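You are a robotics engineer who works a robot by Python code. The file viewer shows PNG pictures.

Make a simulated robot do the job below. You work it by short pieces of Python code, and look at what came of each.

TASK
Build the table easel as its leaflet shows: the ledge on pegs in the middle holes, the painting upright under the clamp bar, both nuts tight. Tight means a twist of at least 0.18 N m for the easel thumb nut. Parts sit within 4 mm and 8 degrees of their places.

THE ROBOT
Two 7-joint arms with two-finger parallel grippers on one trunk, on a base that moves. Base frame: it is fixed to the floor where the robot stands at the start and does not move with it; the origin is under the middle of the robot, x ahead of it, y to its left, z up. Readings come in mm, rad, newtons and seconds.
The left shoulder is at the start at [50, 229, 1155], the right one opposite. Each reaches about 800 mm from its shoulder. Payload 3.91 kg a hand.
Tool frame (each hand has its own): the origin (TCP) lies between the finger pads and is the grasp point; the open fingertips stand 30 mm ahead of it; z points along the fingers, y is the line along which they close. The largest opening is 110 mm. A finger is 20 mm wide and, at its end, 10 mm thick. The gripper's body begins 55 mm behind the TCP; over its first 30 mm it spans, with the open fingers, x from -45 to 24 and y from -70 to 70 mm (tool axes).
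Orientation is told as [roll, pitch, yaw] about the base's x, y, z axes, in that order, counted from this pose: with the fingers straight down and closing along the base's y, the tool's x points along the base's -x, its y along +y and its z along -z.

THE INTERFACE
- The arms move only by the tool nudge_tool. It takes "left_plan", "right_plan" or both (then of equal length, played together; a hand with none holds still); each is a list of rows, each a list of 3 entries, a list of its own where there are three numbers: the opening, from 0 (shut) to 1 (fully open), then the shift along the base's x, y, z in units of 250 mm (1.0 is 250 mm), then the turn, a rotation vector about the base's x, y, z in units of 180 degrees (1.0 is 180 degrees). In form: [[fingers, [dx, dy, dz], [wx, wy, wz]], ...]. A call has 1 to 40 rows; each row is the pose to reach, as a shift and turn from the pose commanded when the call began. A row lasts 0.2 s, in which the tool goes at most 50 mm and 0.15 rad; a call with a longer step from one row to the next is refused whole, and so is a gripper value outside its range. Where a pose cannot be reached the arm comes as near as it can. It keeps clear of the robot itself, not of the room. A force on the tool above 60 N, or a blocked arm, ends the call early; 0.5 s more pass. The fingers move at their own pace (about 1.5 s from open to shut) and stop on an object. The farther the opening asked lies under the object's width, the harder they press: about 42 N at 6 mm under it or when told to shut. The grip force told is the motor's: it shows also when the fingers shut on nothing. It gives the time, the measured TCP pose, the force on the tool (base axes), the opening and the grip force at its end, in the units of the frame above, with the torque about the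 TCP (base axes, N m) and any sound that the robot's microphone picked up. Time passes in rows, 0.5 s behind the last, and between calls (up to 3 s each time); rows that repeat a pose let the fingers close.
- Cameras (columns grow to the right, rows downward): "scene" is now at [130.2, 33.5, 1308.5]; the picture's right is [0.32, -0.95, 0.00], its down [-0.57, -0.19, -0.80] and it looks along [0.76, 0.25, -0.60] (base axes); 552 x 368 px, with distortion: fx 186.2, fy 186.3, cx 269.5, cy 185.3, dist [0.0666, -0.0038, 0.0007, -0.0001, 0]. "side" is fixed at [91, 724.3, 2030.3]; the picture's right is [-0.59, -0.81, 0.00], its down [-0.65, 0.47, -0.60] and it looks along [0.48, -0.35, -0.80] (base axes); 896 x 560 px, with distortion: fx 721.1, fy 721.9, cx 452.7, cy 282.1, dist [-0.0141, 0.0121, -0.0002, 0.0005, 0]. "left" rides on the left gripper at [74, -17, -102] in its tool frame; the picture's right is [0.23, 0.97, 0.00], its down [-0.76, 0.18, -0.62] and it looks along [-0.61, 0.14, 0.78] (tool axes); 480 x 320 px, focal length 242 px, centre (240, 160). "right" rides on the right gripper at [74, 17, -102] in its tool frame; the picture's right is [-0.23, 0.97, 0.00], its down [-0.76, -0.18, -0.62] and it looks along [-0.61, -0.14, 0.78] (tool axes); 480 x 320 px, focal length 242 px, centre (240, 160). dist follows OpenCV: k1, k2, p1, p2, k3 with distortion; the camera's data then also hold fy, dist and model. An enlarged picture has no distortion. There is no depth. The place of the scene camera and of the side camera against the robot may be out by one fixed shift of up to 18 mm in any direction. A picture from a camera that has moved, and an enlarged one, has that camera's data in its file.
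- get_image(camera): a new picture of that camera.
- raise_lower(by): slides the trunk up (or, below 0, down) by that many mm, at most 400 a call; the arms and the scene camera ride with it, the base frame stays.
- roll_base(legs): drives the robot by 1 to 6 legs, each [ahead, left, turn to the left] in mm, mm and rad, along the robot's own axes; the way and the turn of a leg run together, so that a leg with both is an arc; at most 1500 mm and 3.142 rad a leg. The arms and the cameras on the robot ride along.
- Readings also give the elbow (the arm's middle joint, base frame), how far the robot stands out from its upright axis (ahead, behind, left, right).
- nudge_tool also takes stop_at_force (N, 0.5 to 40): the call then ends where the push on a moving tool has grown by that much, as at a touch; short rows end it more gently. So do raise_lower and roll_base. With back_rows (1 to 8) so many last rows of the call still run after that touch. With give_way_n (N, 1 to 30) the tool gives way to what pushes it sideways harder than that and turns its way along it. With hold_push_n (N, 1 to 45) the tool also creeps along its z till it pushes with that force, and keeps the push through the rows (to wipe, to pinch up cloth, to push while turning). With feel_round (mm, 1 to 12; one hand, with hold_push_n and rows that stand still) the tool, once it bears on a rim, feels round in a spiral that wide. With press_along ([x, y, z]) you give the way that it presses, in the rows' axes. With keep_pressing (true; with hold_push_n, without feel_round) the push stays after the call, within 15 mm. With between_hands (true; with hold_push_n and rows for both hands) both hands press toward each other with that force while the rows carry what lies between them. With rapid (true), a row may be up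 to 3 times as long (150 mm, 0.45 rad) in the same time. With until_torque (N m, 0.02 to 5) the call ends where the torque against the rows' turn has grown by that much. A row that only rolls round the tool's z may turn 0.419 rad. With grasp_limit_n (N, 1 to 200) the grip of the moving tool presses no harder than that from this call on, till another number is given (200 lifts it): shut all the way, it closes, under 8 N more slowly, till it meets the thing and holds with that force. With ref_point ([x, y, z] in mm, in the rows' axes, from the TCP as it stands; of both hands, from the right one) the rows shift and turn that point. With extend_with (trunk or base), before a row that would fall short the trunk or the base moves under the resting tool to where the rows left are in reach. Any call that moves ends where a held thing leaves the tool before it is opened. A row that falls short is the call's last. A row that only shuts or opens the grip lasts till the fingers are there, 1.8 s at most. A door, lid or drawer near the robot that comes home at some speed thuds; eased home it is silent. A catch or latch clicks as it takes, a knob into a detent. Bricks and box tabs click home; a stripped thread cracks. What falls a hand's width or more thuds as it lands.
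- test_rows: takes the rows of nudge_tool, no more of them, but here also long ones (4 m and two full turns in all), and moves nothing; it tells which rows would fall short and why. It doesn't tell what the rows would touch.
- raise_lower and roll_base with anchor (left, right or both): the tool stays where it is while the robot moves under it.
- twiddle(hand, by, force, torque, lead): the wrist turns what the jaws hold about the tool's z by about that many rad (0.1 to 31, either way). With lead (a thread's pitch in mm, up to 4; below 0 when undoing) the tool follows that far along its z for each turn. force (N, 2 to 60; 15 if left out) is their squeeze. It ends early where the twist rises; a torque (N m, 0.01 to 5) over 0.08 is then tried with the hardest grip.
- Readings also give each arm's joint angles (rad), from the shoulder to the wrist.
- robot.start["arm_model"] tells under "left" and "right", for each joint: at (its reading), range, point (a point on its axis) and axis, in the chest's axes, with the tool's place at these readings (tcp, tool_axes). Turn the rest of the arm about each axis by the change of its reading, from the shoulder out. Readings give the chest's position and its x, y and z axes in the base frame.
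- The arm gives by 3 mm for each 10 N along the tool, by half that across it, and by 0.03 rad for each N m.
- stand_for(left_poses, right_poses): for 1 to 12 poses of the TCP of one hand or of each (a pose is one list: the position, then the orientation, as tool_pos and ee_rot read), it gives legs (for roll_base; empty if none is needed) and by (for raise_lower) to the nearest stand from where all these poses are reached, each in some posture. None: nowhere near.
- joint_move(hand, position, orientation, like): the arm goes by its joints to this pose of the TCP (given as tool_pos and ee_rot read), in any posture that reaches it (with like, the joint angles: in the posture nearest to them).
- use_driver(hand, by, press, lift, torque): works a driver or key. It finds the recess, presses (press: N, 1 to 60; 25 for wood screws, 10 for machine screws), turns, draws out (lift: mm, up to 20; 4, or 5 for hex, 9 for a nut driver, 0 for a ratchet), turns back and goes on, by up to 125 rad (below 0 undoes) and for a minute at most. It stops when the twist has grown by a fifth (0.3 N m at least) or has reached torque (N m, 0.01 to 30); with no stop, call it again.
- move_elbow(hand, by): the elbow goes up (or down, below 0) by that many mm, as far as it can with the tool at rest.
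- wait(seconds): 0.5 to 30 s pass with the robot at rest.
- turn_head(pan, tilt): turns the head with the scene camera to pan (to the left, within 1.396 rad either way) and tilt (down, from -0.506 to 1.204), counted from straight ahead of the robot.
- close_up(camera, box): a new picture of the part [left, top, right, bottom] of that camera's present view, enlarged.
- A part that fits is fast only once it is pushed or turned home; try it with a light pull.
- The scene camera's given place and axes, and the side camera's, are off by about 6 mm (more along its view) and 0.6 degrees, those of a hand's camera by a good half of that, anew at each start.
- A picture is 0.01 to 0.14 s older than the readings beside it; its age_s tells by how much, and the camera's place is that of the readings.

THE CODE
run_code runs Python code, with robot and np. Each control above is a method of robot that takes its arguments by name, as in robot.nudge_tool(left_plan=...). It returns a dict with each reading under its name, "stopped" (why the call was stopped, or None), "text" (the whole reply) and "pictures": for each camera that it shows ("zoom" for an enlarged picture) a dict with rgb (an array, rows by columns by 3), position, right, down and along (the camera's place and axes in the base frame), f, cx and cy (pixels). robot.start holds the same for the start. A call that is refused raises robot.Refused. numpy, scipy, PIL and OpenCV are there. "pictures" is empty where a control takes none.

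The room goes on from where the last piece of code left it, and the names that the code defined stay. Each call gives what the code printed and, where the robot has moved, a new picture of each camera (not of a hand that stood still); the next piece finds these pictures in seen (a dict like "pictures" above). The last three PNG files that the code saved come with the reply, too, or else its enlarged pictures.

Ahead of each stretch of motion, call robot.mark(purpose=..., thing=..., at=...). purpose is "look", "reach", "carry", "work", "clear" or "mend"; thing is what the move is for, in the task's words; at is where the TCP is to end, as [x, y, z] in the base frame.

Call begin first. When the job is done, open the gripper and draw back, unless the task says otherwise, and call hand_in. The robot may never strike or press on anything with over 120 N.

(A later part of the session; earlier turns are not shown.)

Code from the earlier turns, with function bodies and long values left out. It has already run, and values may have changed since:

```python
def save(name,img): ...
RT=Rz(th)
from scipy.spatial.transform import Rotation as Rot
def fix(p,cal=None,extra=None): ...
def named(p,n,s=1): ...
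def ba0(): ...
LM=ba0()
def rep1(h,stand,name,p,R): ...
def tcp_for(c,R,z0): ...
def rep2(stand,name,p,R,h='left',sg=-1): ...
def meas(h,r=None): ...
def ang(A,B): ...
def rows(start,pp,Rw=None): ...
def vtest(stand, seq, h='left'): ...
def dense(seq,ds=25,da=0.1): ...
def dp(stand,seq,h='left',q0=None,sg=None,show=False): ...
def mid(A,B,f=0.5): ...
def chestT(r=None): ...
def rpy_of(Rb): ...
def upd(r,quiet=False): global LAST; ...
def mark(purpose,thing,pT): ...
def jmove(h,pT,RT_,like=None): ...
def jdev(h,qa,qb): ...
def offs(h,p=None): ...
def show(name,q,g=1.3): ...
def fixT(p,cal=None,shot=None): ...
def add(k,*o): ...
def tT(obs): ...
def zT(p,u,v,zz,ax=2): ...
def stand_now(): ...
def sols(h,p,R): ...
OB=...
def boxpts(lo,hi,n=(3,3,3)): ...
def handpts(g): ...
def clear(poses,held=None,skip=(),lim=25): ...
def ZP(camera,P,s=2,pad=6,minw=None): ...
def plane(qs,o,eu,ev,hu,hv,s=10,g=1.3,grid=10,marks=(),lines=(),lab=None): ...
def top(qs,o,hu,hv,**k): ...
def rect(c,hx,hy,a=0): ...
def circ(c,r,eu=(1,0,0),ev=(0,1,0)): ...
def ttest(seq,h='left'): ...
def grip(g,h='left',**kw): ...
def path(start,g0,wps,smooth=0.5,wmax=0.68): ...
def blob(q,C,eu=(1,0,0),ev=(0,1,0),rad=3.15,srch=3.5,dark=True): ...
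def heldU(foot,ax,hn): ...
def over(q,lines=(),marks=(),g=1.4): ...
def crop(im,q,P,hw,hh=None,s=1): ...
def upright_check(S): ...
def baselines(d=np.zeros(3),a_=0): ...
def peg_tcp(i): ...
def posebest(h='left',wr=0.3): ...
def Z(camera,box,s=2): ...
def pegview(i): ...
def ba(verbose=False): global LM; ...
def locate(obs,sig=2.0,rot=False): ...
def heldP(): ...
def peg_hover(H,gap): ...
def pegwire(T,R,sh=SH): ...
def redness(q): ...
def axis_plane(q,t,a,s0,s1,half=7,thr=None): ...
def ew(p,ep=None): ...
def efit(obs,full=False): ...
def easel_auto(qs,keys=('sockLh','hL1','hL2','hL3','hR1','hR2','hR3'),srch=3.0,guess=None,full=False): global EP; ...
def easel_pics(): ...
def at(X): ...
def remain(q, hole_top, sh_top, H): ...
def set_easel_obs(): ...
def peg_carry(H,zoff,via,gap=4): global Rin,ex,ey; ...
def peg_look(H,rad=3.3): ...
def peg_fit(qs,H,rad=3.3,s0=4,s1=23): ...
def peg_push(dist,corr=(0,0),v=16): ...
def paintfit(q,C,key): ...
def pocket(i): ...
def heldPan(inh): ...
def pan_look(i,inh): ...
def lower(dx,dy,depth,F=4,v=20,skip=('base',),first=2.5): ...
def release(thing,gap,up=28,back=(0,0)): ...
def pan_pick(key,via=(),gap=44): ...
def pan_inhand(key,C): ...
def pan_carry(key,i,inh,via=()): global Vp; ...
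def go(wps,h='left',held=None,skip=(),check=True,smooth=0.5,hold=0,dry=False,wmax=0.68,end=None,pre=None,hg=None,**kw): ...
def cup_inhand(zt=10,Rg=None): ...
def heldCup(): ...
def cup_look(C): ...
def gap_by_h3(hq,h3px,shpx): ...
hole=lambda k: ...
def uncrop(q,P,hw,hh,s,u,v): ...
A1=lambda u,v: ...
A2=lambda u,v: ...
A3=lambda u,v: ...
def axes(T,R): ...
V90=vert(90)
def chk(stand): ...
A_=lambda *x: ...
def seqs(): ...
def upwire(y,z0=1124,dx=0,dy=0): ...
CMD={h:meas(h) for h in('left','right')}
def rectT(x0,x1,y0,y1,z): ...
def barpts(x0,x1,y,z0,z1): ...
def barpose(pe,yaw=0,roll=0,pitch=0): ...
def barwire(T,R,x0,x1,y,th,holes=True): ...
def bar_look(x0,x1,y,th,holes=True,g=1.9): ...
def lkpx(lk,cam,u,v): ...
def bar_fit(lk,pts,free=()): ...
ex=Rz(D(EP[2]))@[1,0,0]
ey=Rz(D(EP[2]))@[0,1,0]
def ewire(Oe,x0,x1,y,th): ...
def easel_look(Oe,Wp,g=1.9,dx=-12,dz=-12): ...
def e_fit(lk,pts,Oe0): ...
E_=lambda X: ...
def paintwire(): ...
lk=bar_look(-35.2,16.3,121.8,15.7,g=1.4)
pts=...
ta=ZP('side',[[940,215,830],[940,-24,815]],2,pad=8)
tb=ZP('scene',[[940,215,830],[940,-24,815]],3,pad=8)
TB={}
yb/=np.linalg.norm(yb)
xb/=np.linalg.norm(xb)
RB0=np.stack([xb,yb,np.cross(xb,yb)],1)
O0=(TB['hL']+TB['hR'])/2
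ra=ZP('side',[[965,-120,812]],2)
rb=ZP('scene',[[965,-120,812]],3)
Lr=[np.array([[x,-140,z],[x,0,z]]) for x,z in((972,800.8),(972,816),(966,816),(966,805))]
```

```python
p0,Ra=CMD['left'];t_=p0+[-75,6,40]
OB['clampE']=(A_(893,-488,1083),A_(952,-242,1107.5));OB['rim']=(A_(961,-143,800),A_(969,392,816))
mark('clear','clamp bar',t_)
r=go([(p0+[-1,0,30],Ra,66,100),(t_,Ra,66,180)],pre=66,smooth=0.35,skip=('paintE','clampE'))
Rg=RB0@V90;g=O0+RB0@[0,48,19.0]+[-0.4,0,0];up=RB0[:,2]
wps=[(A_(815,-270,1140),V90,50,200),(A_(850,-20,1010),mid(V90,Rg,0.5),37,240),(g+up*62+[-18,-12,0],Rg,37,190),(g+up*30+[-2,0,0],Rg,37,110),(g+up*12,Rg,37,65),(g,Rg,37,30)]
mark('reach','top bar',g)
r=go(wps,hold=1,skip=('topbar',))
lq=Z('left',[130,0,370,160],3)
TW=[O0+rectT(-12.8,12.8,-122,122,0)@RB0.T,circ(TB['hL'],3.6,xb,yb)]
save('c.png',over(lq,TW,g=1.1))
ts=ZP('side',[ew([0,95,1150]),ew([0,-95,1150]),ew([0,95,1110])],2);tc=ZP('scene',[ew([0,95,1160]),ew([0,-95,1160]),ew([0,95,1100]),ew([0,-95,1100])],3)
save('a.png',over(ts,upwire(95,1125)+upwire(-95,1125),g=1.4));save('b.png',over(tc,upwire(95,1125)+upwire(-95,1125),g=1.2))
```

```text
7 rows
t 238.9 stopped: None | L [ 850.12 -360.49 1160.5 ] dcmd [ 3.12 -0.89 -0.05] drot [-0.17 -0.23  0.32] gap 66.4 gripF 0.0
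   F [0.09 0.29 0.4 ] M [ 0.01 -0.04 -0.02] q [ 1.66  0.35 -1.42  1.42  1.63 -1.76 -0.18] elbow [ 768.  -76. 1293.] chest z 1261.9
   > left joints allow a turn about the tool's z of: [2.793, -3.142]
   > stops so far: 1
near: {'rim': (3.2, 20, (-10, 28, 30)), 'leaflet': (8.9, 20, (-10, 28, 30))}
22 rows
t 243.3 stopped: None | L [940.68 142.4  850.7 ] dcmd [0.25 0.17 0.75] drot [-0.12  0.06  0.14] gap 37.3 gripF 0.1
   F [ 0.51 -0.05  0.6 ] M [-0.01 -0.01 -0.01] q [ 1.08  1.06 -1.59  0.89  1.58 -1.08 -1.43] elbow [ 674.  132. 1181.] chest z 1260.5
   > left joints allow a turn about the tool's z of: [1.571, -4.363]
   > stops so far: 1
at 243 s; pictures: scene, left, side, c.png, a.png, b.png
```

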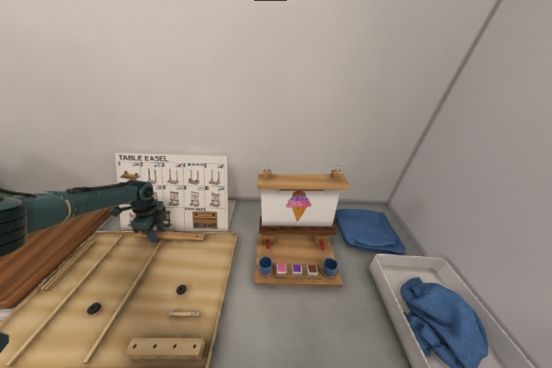

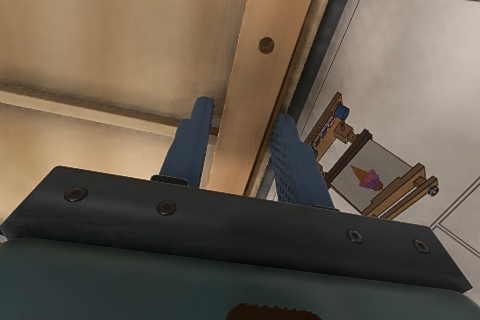

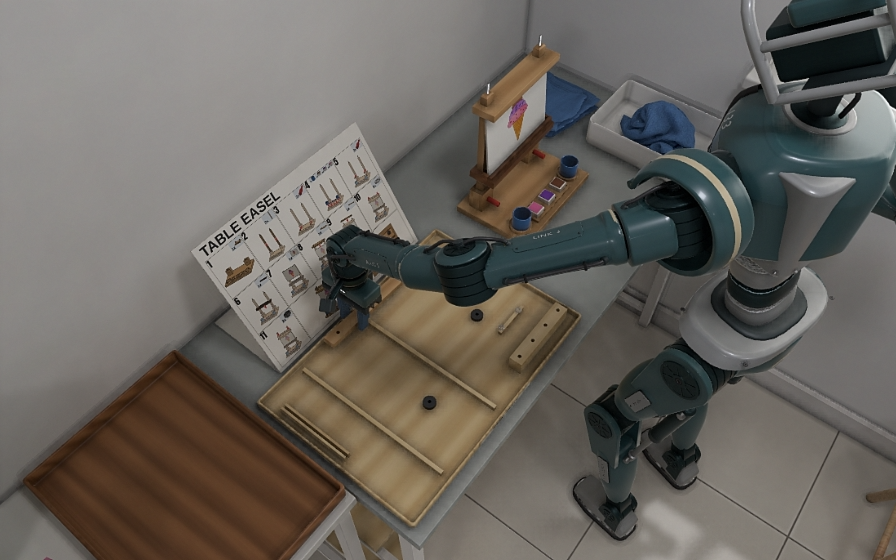

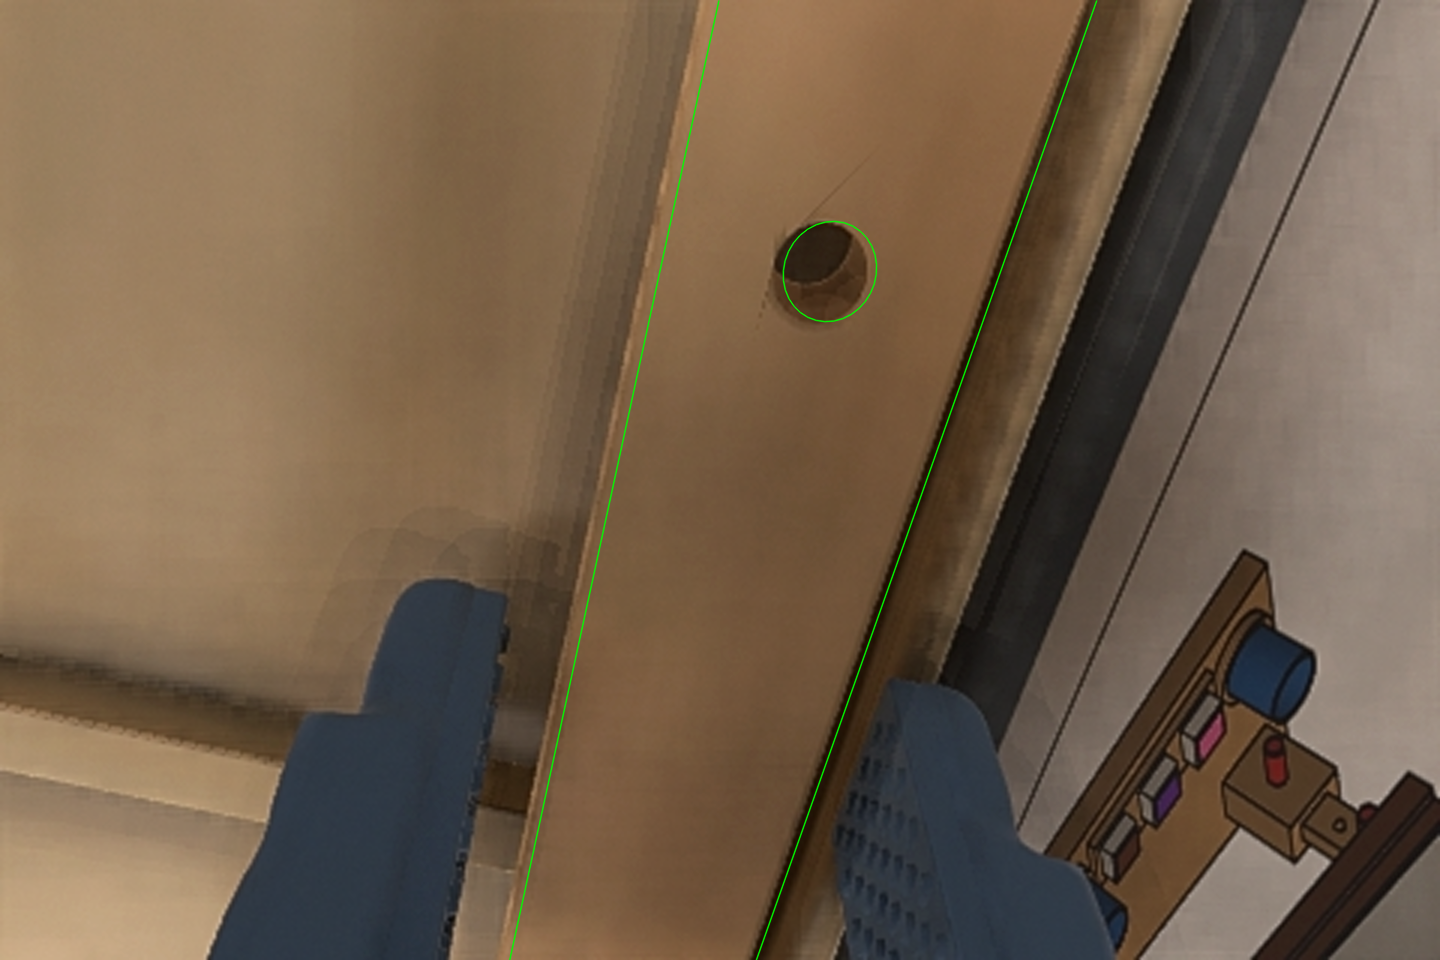

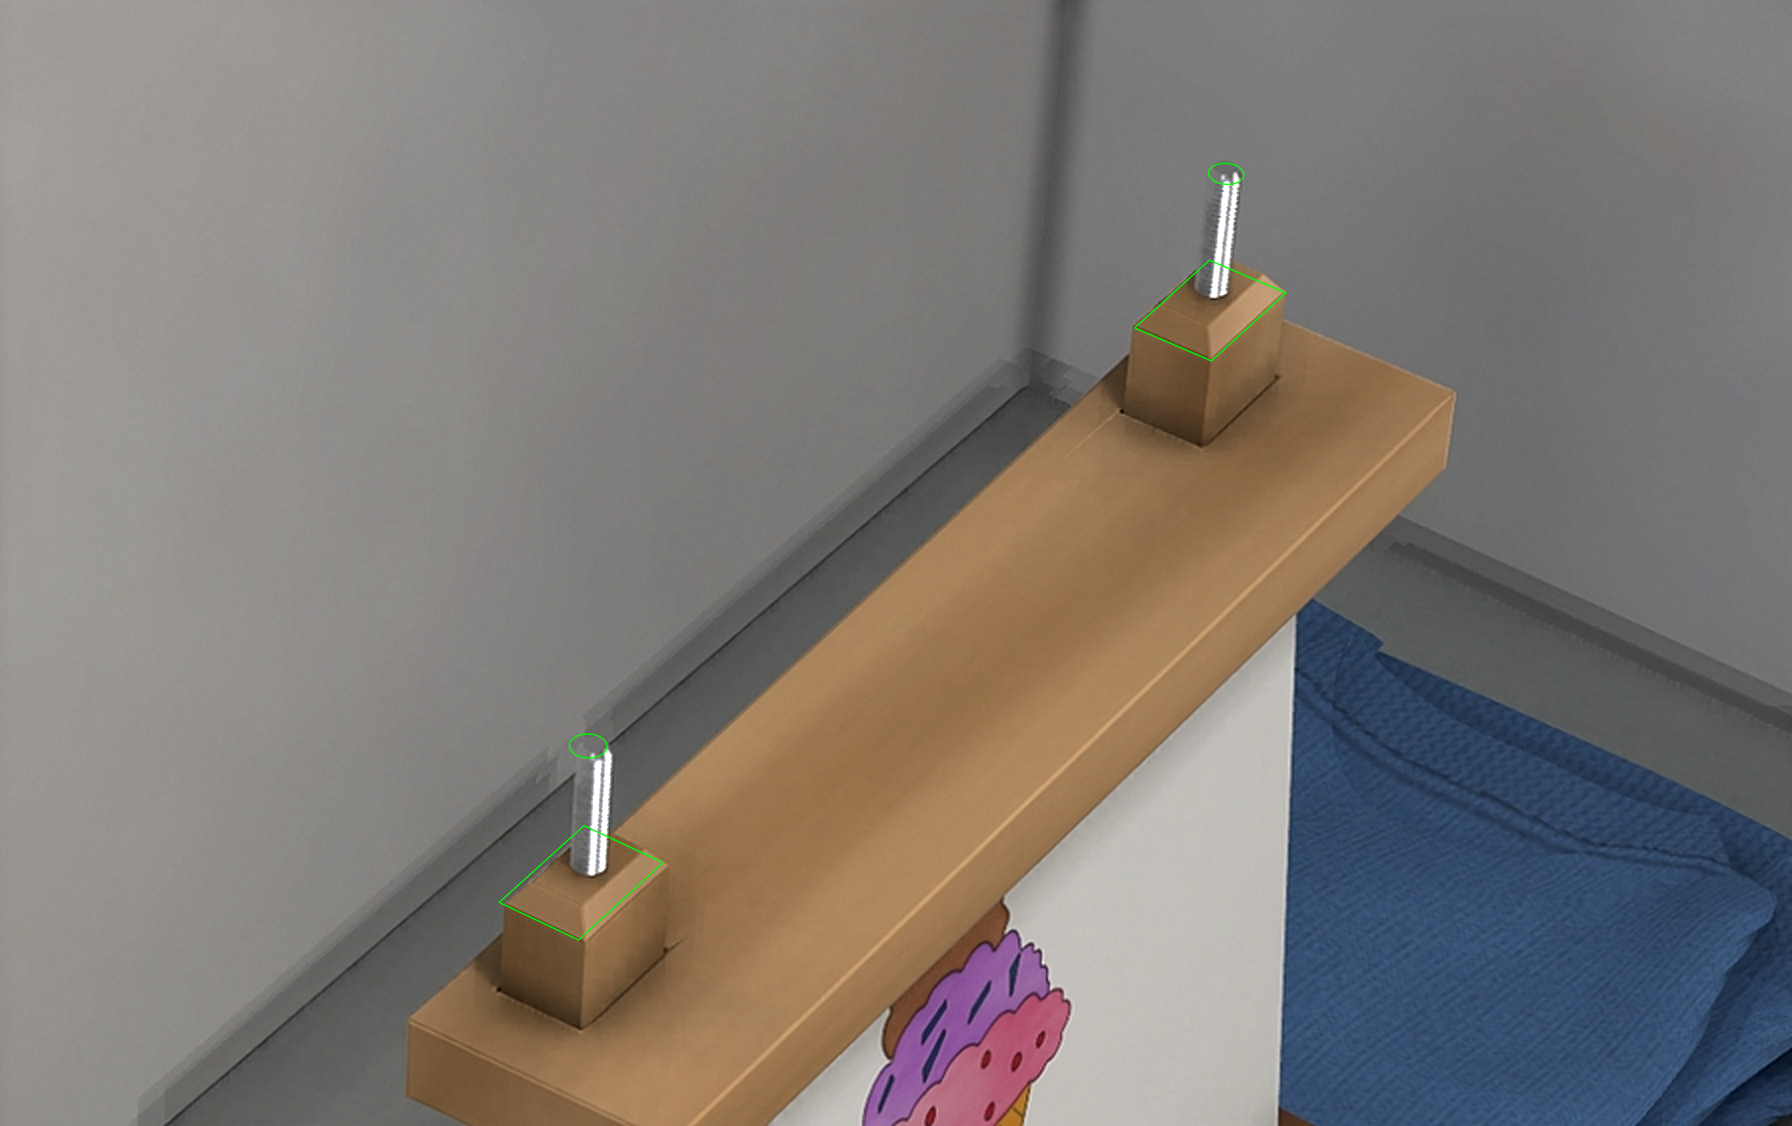

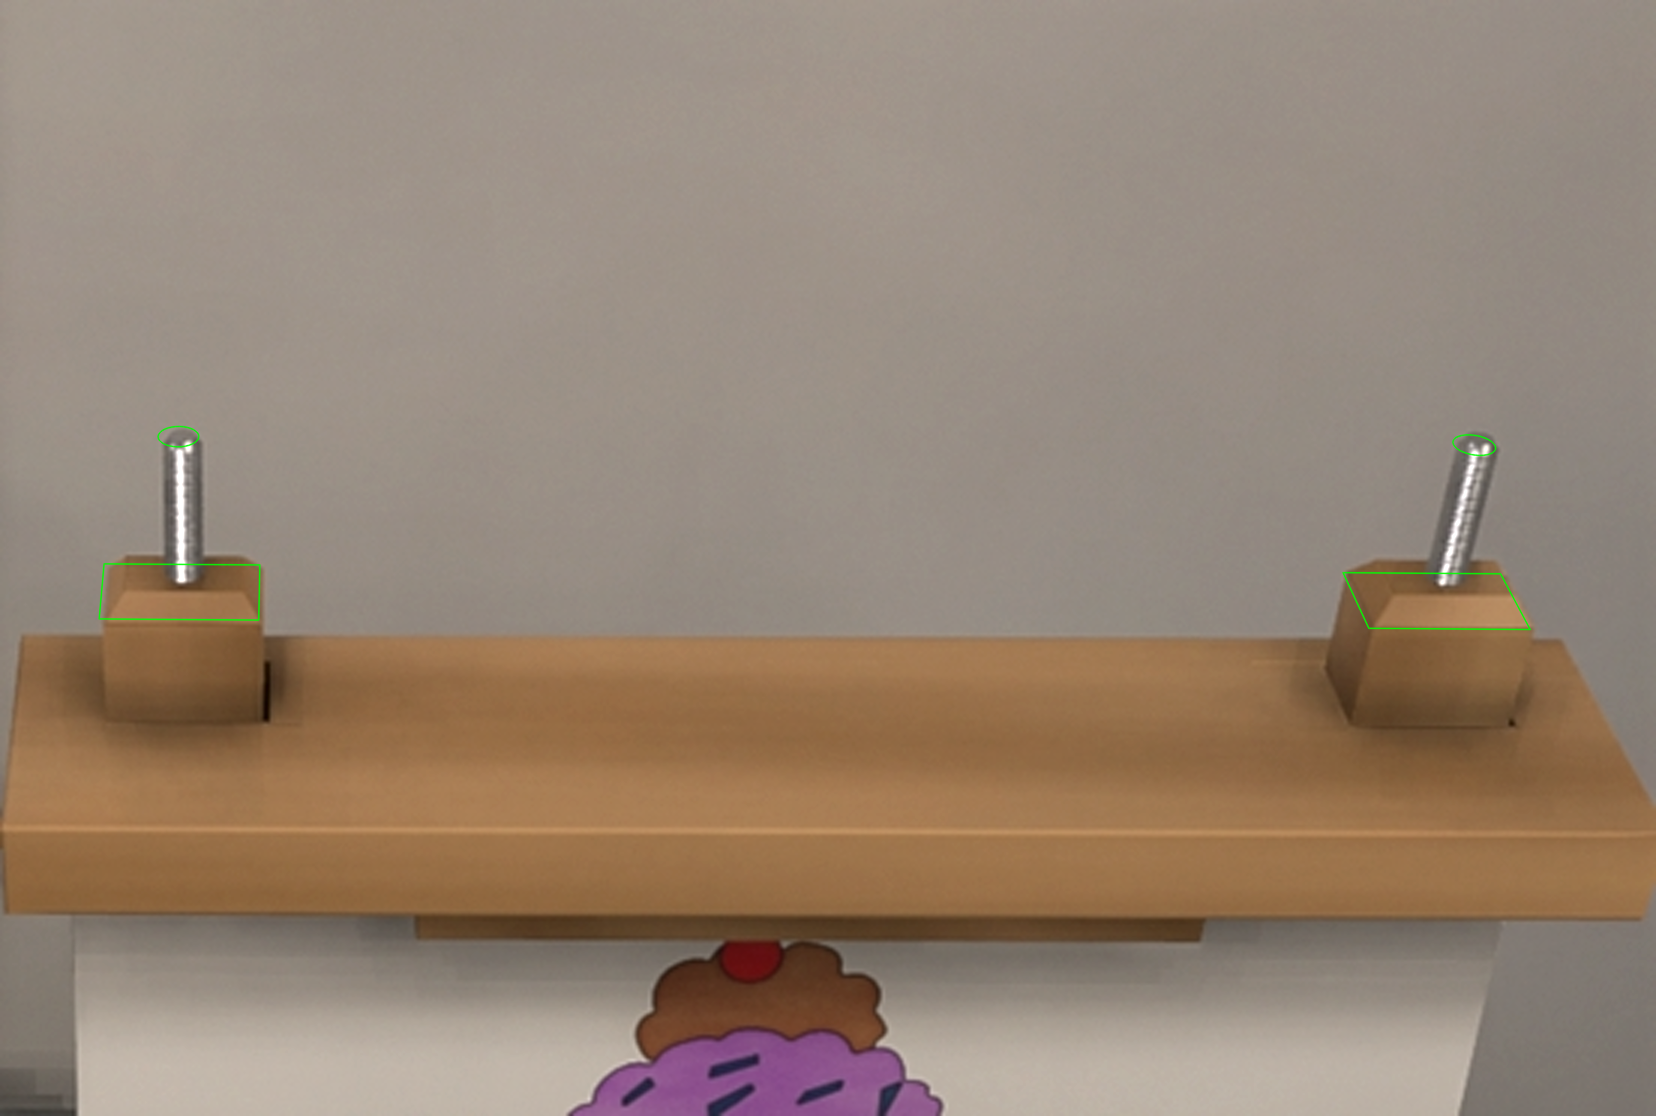

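```python
ST={}
for k,(s_,c_) in {'L':((590,866),(183,575)),'R':((1213,288),(1447,579)),'Lt':((594,746),(181,437)),'Rt':((1226,172),(1477,443))}.items():
    X,e=tT([(ts,*s_),(tc,*c_)]);ST[k]=X;print(k,E_(X),e)
r=grip(0)
lq=Z('left',[130,0,370,160],3)
save('c.png',over(lq,TW,g=1.1))
uv,Pb,rr,e=blob(lq,TB['hL'],xb,yb,rad=3.6,srch=1.5);T,R=lq['tool'];print(uv,Pb-TB['hL'],rr,e,R.T@(Pb-T))
```

```text
L [  -1.27   94.5  1128.6 ] [0.1 0.1]
R [   0.57  -96.23 1128.45] [0. 0.]
Lt [  -0.9    94.58 1152.23] [0.1 0.1]
Rt [   0.24  -95.47 1152.04] [0.1 0.1]
t 244.1 stopped: None | L [941.92 142.34 849.6 ] dcmd [ 1.49  0.12 -0.35] drot [-0.12  0.06  0.14] gap 24.8 gripF 42.0
   F [ 0.15 -0.56 -1.  ] M [ 0.01 -0.02 -0.02] q [ 1.08  1.06 -1.59  0.89  1.58 -1.08 -1.42] elbow [ 674.  132. 1181.] chest z 1260.5
   > left joints allow a turn about the tool's z of: [1.571, -4.363]
   > stops so far: 1
[826.33 262.07] [-0.13  0.65  0.05] 3.64947860122738 0.0199584670196038 [47.63 -0.09 18.83]
at 244 s; pictures: scene, left, side, c.png
```

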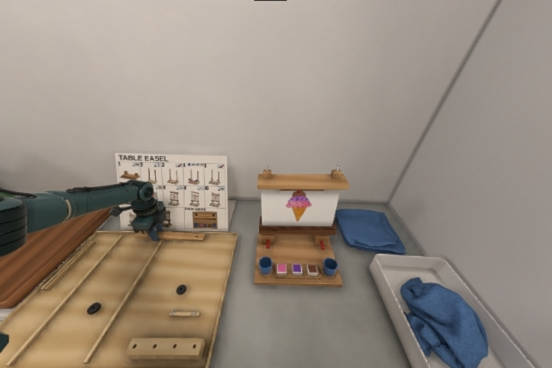

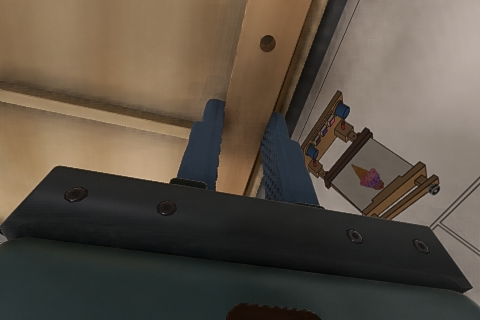

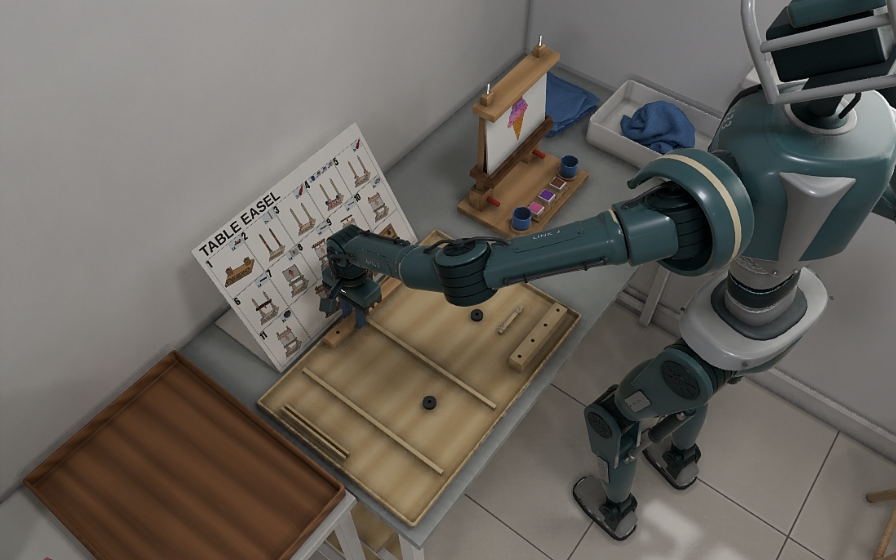

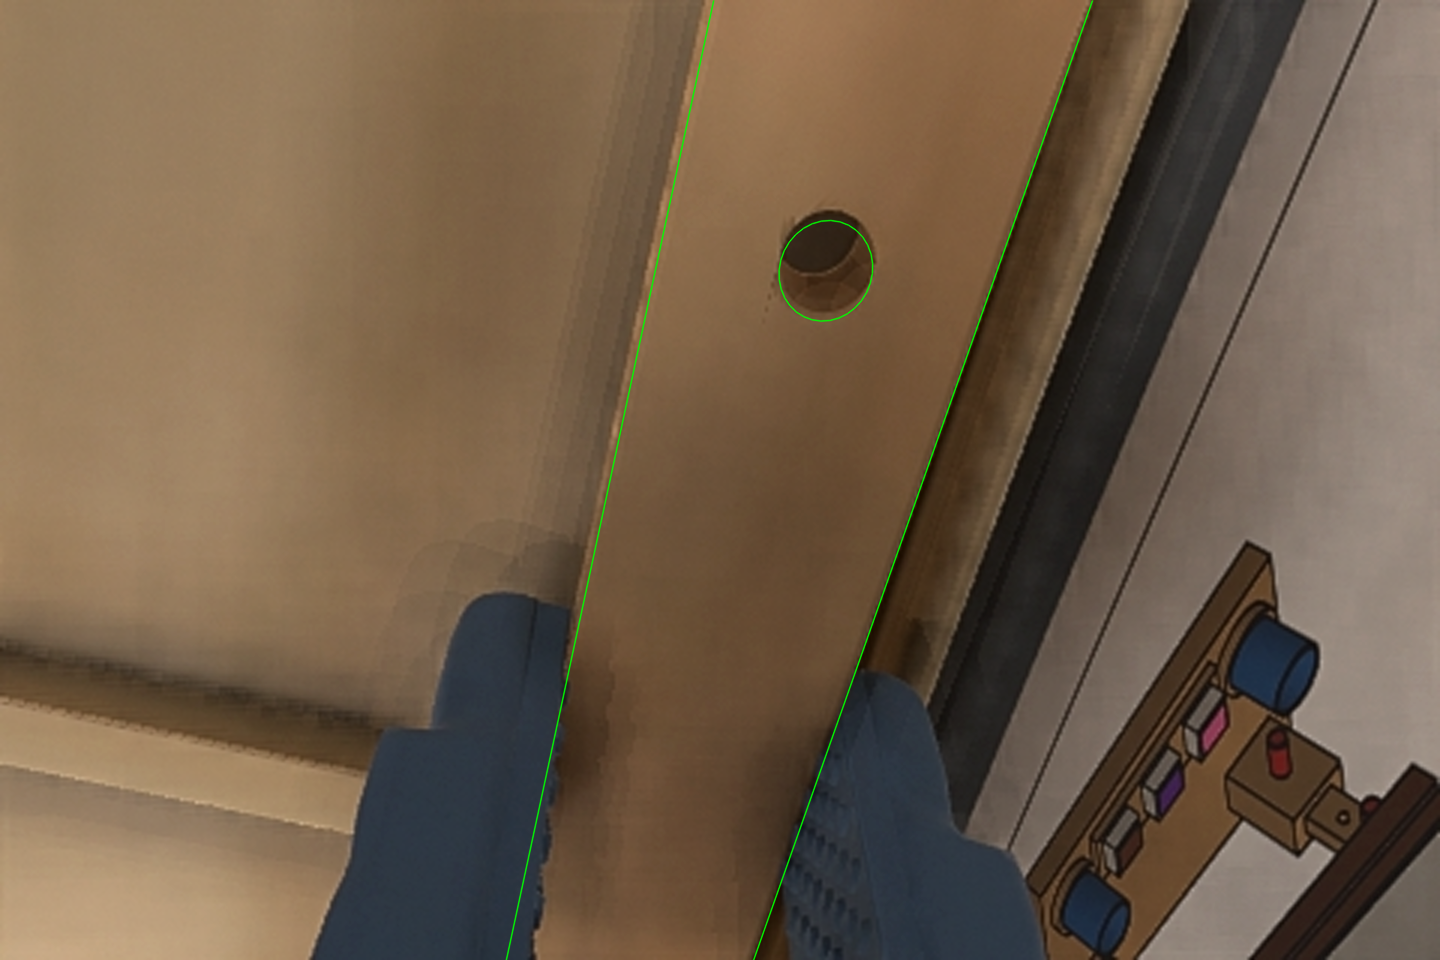

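```python
BO=A_(-47.3,0,18.6);BR_=V90.T.copy()
OB.pop('topbar',None)
heldB=barpts(-12.8,12.8,122,-12,0)
SM=A_(-0.33,-0.6,0);SY=0.41
hov,Rh=barpose(SM+[-0.8,0,1156.5+12],yaw=SY);print(hov)
p0=CMD['left'][0].copy()
wps=[(p0+[-4,0,42],Rg,None,80),(A_(880,60,1010),V90,None,190),(A_(845,-185,1165),Rh,None,220),(hov+[-52,10,18],Rh,None,170),(hov+[-6,0,12],Rh,None,90),(hov,Rh,None,30)]
mark('carry','top bar',barpose(SM+[0,0,1128.6+12])[0])
r=go(wps,held=heldB,hg=25,skip=('table','tray'),hold=2)
F0=RT.T@np.array(r['left_mean force']);print('F0',F0)
def topwire(T,R):
    O=T+R@BO;Rb=R@BR_
    return barwire(T,R,-12.8,12.8,122,12,False)+[circ(O+Rb@[0,s*95,0],3.6,Rb[:,0],Rb[:,1]) for s in(1,-1)]
def top_look(g=1.4):
    T,R=posebest();O=T+R@BO;Wp=topwire(T,R);lk=easel_look(E_(O),Wp,g=g,dx=0,dz=-12)
    lq=Z('left',[215,10,315,77],2);save('c.png',over(lq,Wp+[circ(ST['Lt'],3)],g=1.2));return lk,lq
lk,lq=top_look()
```

```text
[ 930.17 -317.57 1187.1 ]
near: {'rim': (6.4, 0, 'held'), 'upR': (4.5, 24, 'held'), 'upL': (4.5, 24, 'held')}
27 rows
t 249.6 stopped: None | L [ 930.95 -316.85 1187.1 ] dcmd [0.77 0.72 0.  ] drot [-0.17 -0.18  0.25] gap 24.8 gripF 41.9
   F [-0.52  0.36  0.  ] M [ 0.01  0.03 -0.02] q [ 1.71  0.35 -1.42  1.1   1.59 -1.8  -0.49] elbow [ 767.  -75. 1309.] chest z 1263.9
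   > left joints allow a turn about the tool's z of: [2.443, -3.491]
   > stops so far: 1
F0 [ 0.22  0.08 -0.58]
at 250 s; pictures: scene, left, side, a.png, b.png, c.png
```

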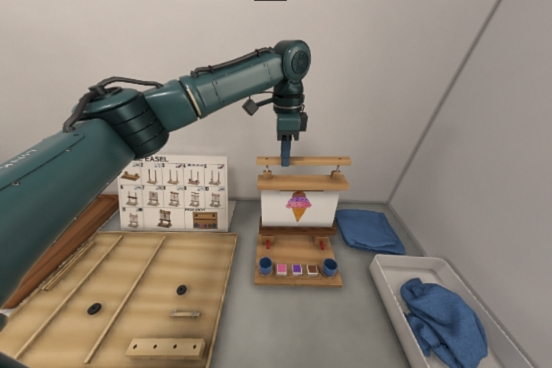

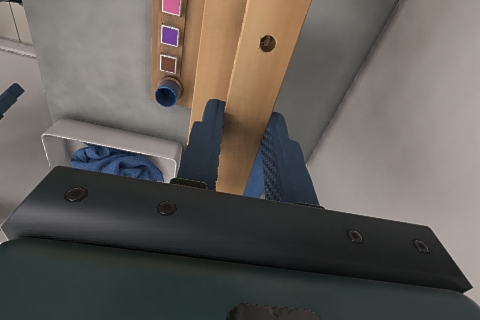

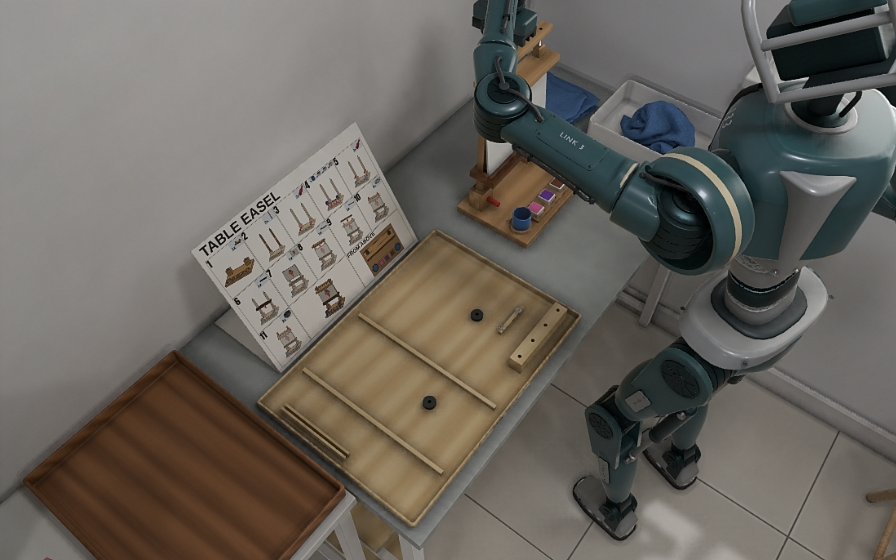

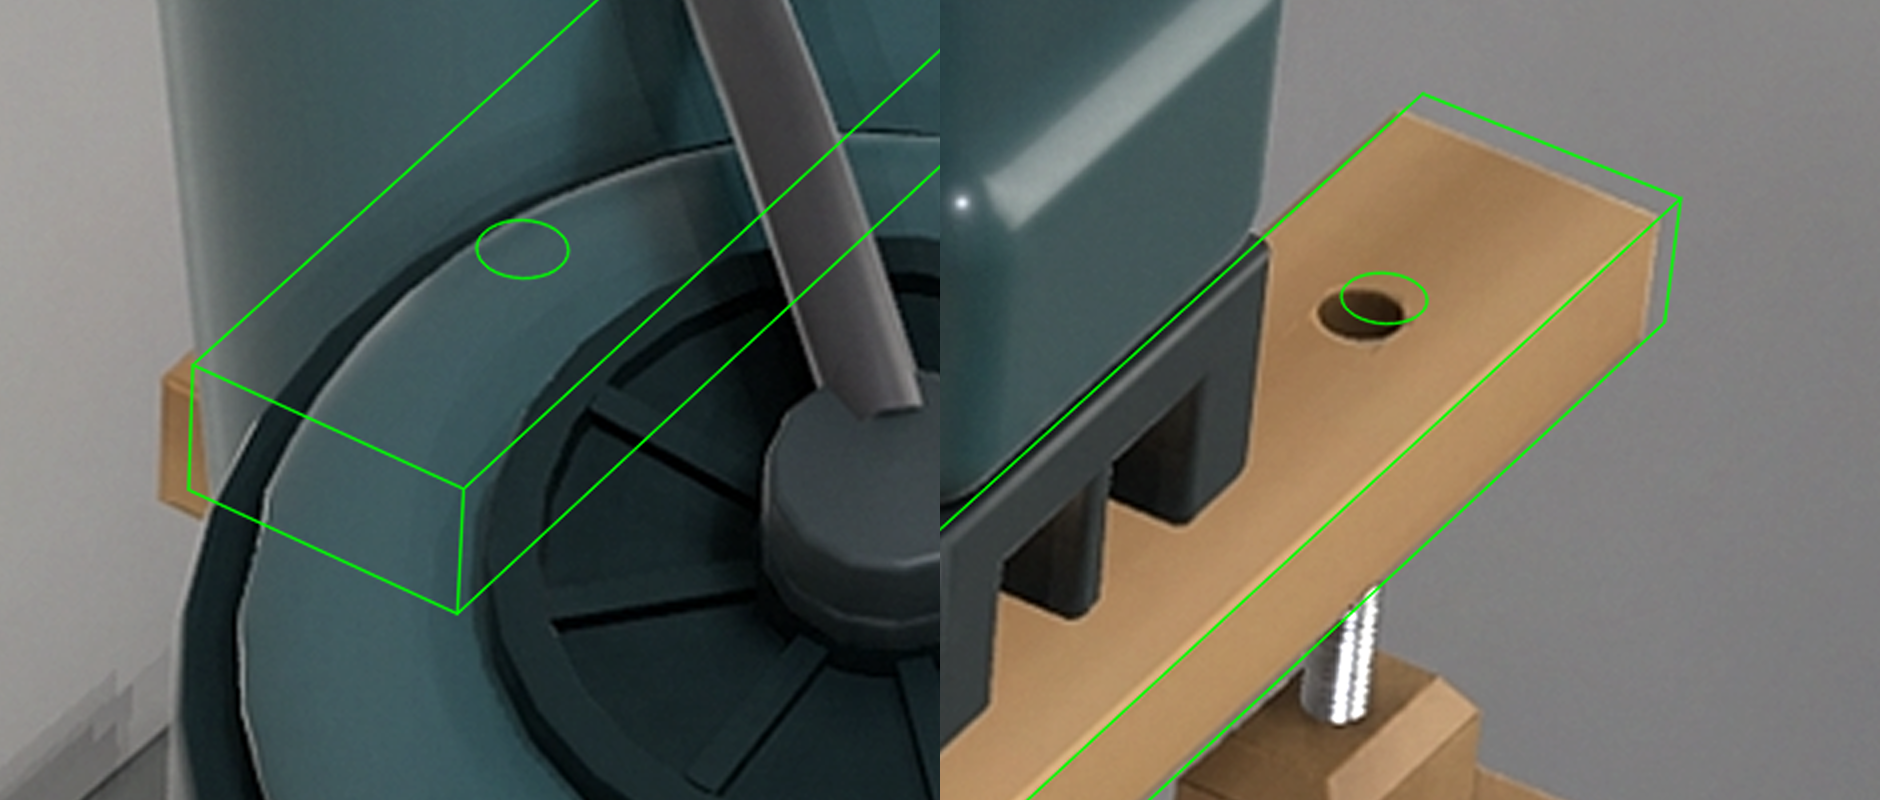

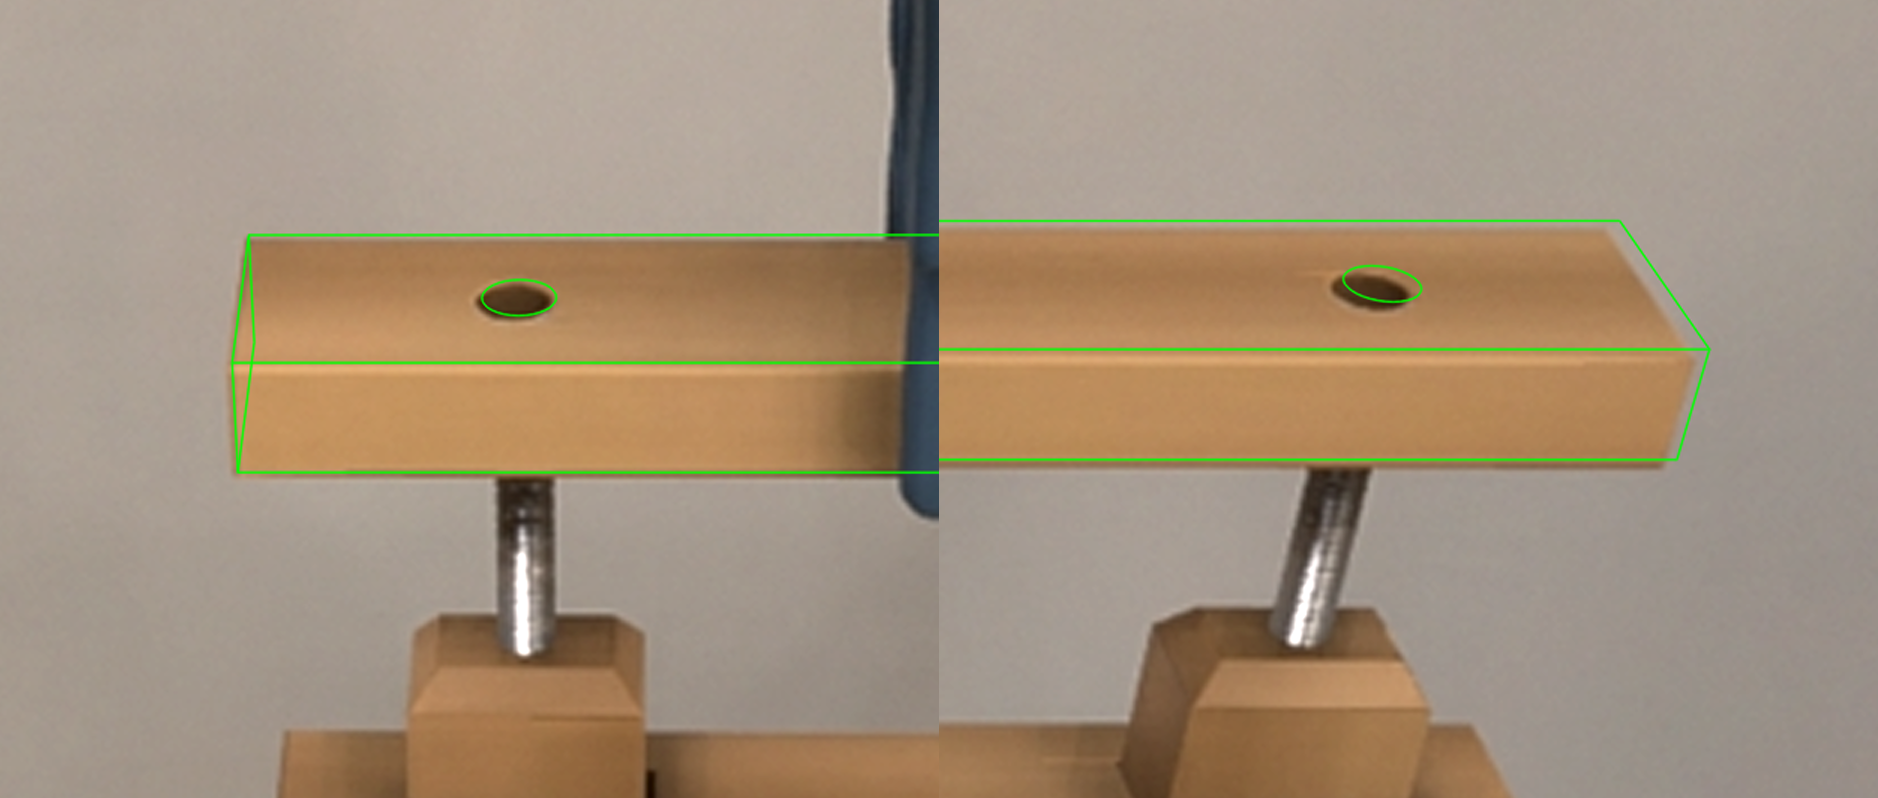

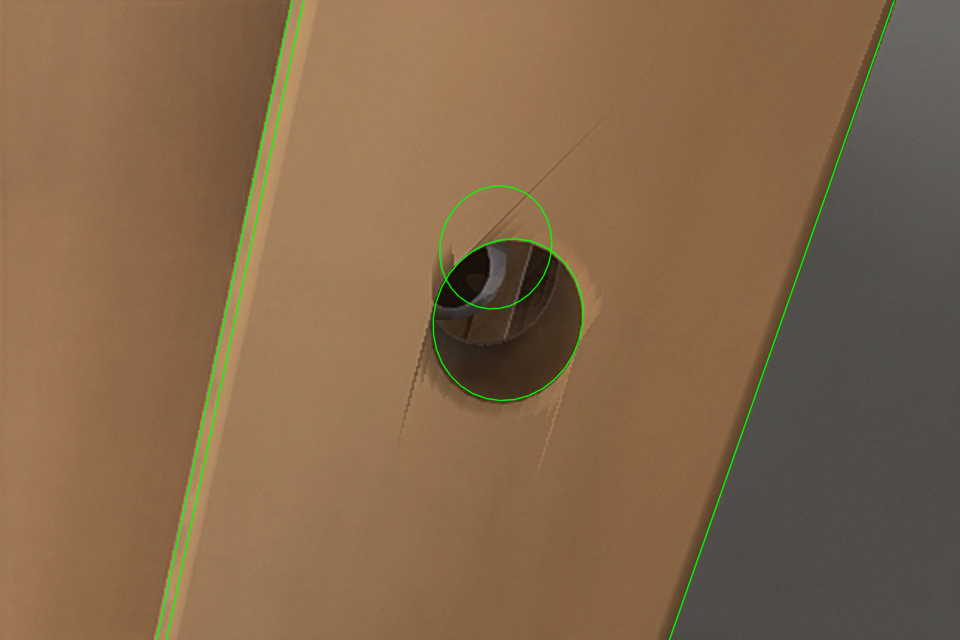

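```python
pts=[('side',1361,315,(0,-95,0)),('side',1398,110,(12.9,-122,0)),('side',1658,215,(-12.9,-122,0)),('side',1642,340,(-12.9,-122,-12)),('side',163,377,(12.9,122,0)),('side',158,500,(12.9,122,-12)),
('scene',514,302,(0,95,0)),('scene',1371,291,(0,-95,0)),('scene',243,239,(12.9,122,0)),('scene',228,367,(-12.9,122,0)),('scene',234,477,(-12.9,122,-12)),('scene',1606,229,(12.9,-122,0)),('scene',1695,357,(-12.9,-122,0)),('scene',1664,468,(-12.9,-122,-12))]
Oe,re=bar_fit(lk,pts)
Rr=Rot.from_rotvec(np.radians(re)).as_matrix()
print('holes (bottom)',Oe+Rr@[0,95,-12],Oe+Rr@[0,-95,-12]);print('stud tips',E_(ST['Lt']),E_(ST['Rt']))
print('R hole tri',E_(tT([lkpx(lk,'side',1361,315),lkpx(lk,'scene',1371,291)])[0]),'R stud base',E_(tT([lkpx(lk,'side',1334,706),lkpx(lk,'scene',1299,633)])[0]))
T,R=lq['tool'];S_=zT(lq,448,260,1152.3);Hh=T+R@(BO+BR_@[0,95,-12]);print('hand cam: hole minus stud',Hh-S_)
```

```text
res [-0.  -0.2  0.2 -0.1  0.1 -0.1  0.1 -0.2 -0.  -0.1  0.1  0.   0.   0.1 -0.4  0.1  0.3  0.1  0.1  0.   0.  -0.1 -0.2  0.1 -0.2  0.1 -0.3 -0. ]
bar origin in easel [   1.27    0.08 1166.72] rot deg [-0.09  0.04  0.4 ]
holes (bottom) [   0.6    95.06 1154.58] [   1.92  -94.94 1154.87]
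stud tips [  -0.9    94.58 1152.23] [   0.24  -95.47 1152.04]
R hole tri [   2.07  -95.23 1166.71] R stud base [   0.8   -96.04 1128.44]
hand cam: hole minus stud [1.52 1.16 4.11]
at 250 s; pictures: none, as the robot has not moved
```

```python
p0,Rn=CMD['left'];c_=-ex*1.2-ey*0.55
r=go([(p0+c_-[0,0,0.5],Rn,None,5),(p0+c_-[0,0,6],Rn,None,11),(p0+c_-[0,0,21],Rn,None,24),(p0+c_-[0,0,27],Rn,None,13)],smooth=0.2,skip=tuple(OB),stop_at_force=2.5)
print('went down',p0[2]-CMD['left'][0][2])
lk,lq=top_look()
```

```text
11 rows
t 252.1 stopped: None | L [ 931.51 -316.71 1160.7 ] dcmd [2.53 1.44 0.6 ] drot [-0.06 -0.06  0.25] gap 24.8 gripF 41.8
   F [ 0.77  0.5  -0.5 ] M [ 0.    0.   -0.02] q [ 1.66  0.37 -1.43  1.14  1.57 -1.76 -0.47] elbow [ 771.  -72. 1295.] chest z 1263.9
   > left joints allow a turn about the tool's z of: [2.443, -3.491]
   > stops so far: 1
went down 27.0
at 252 s; pictures: scene, left, side, a.png, b.png, c.png
```

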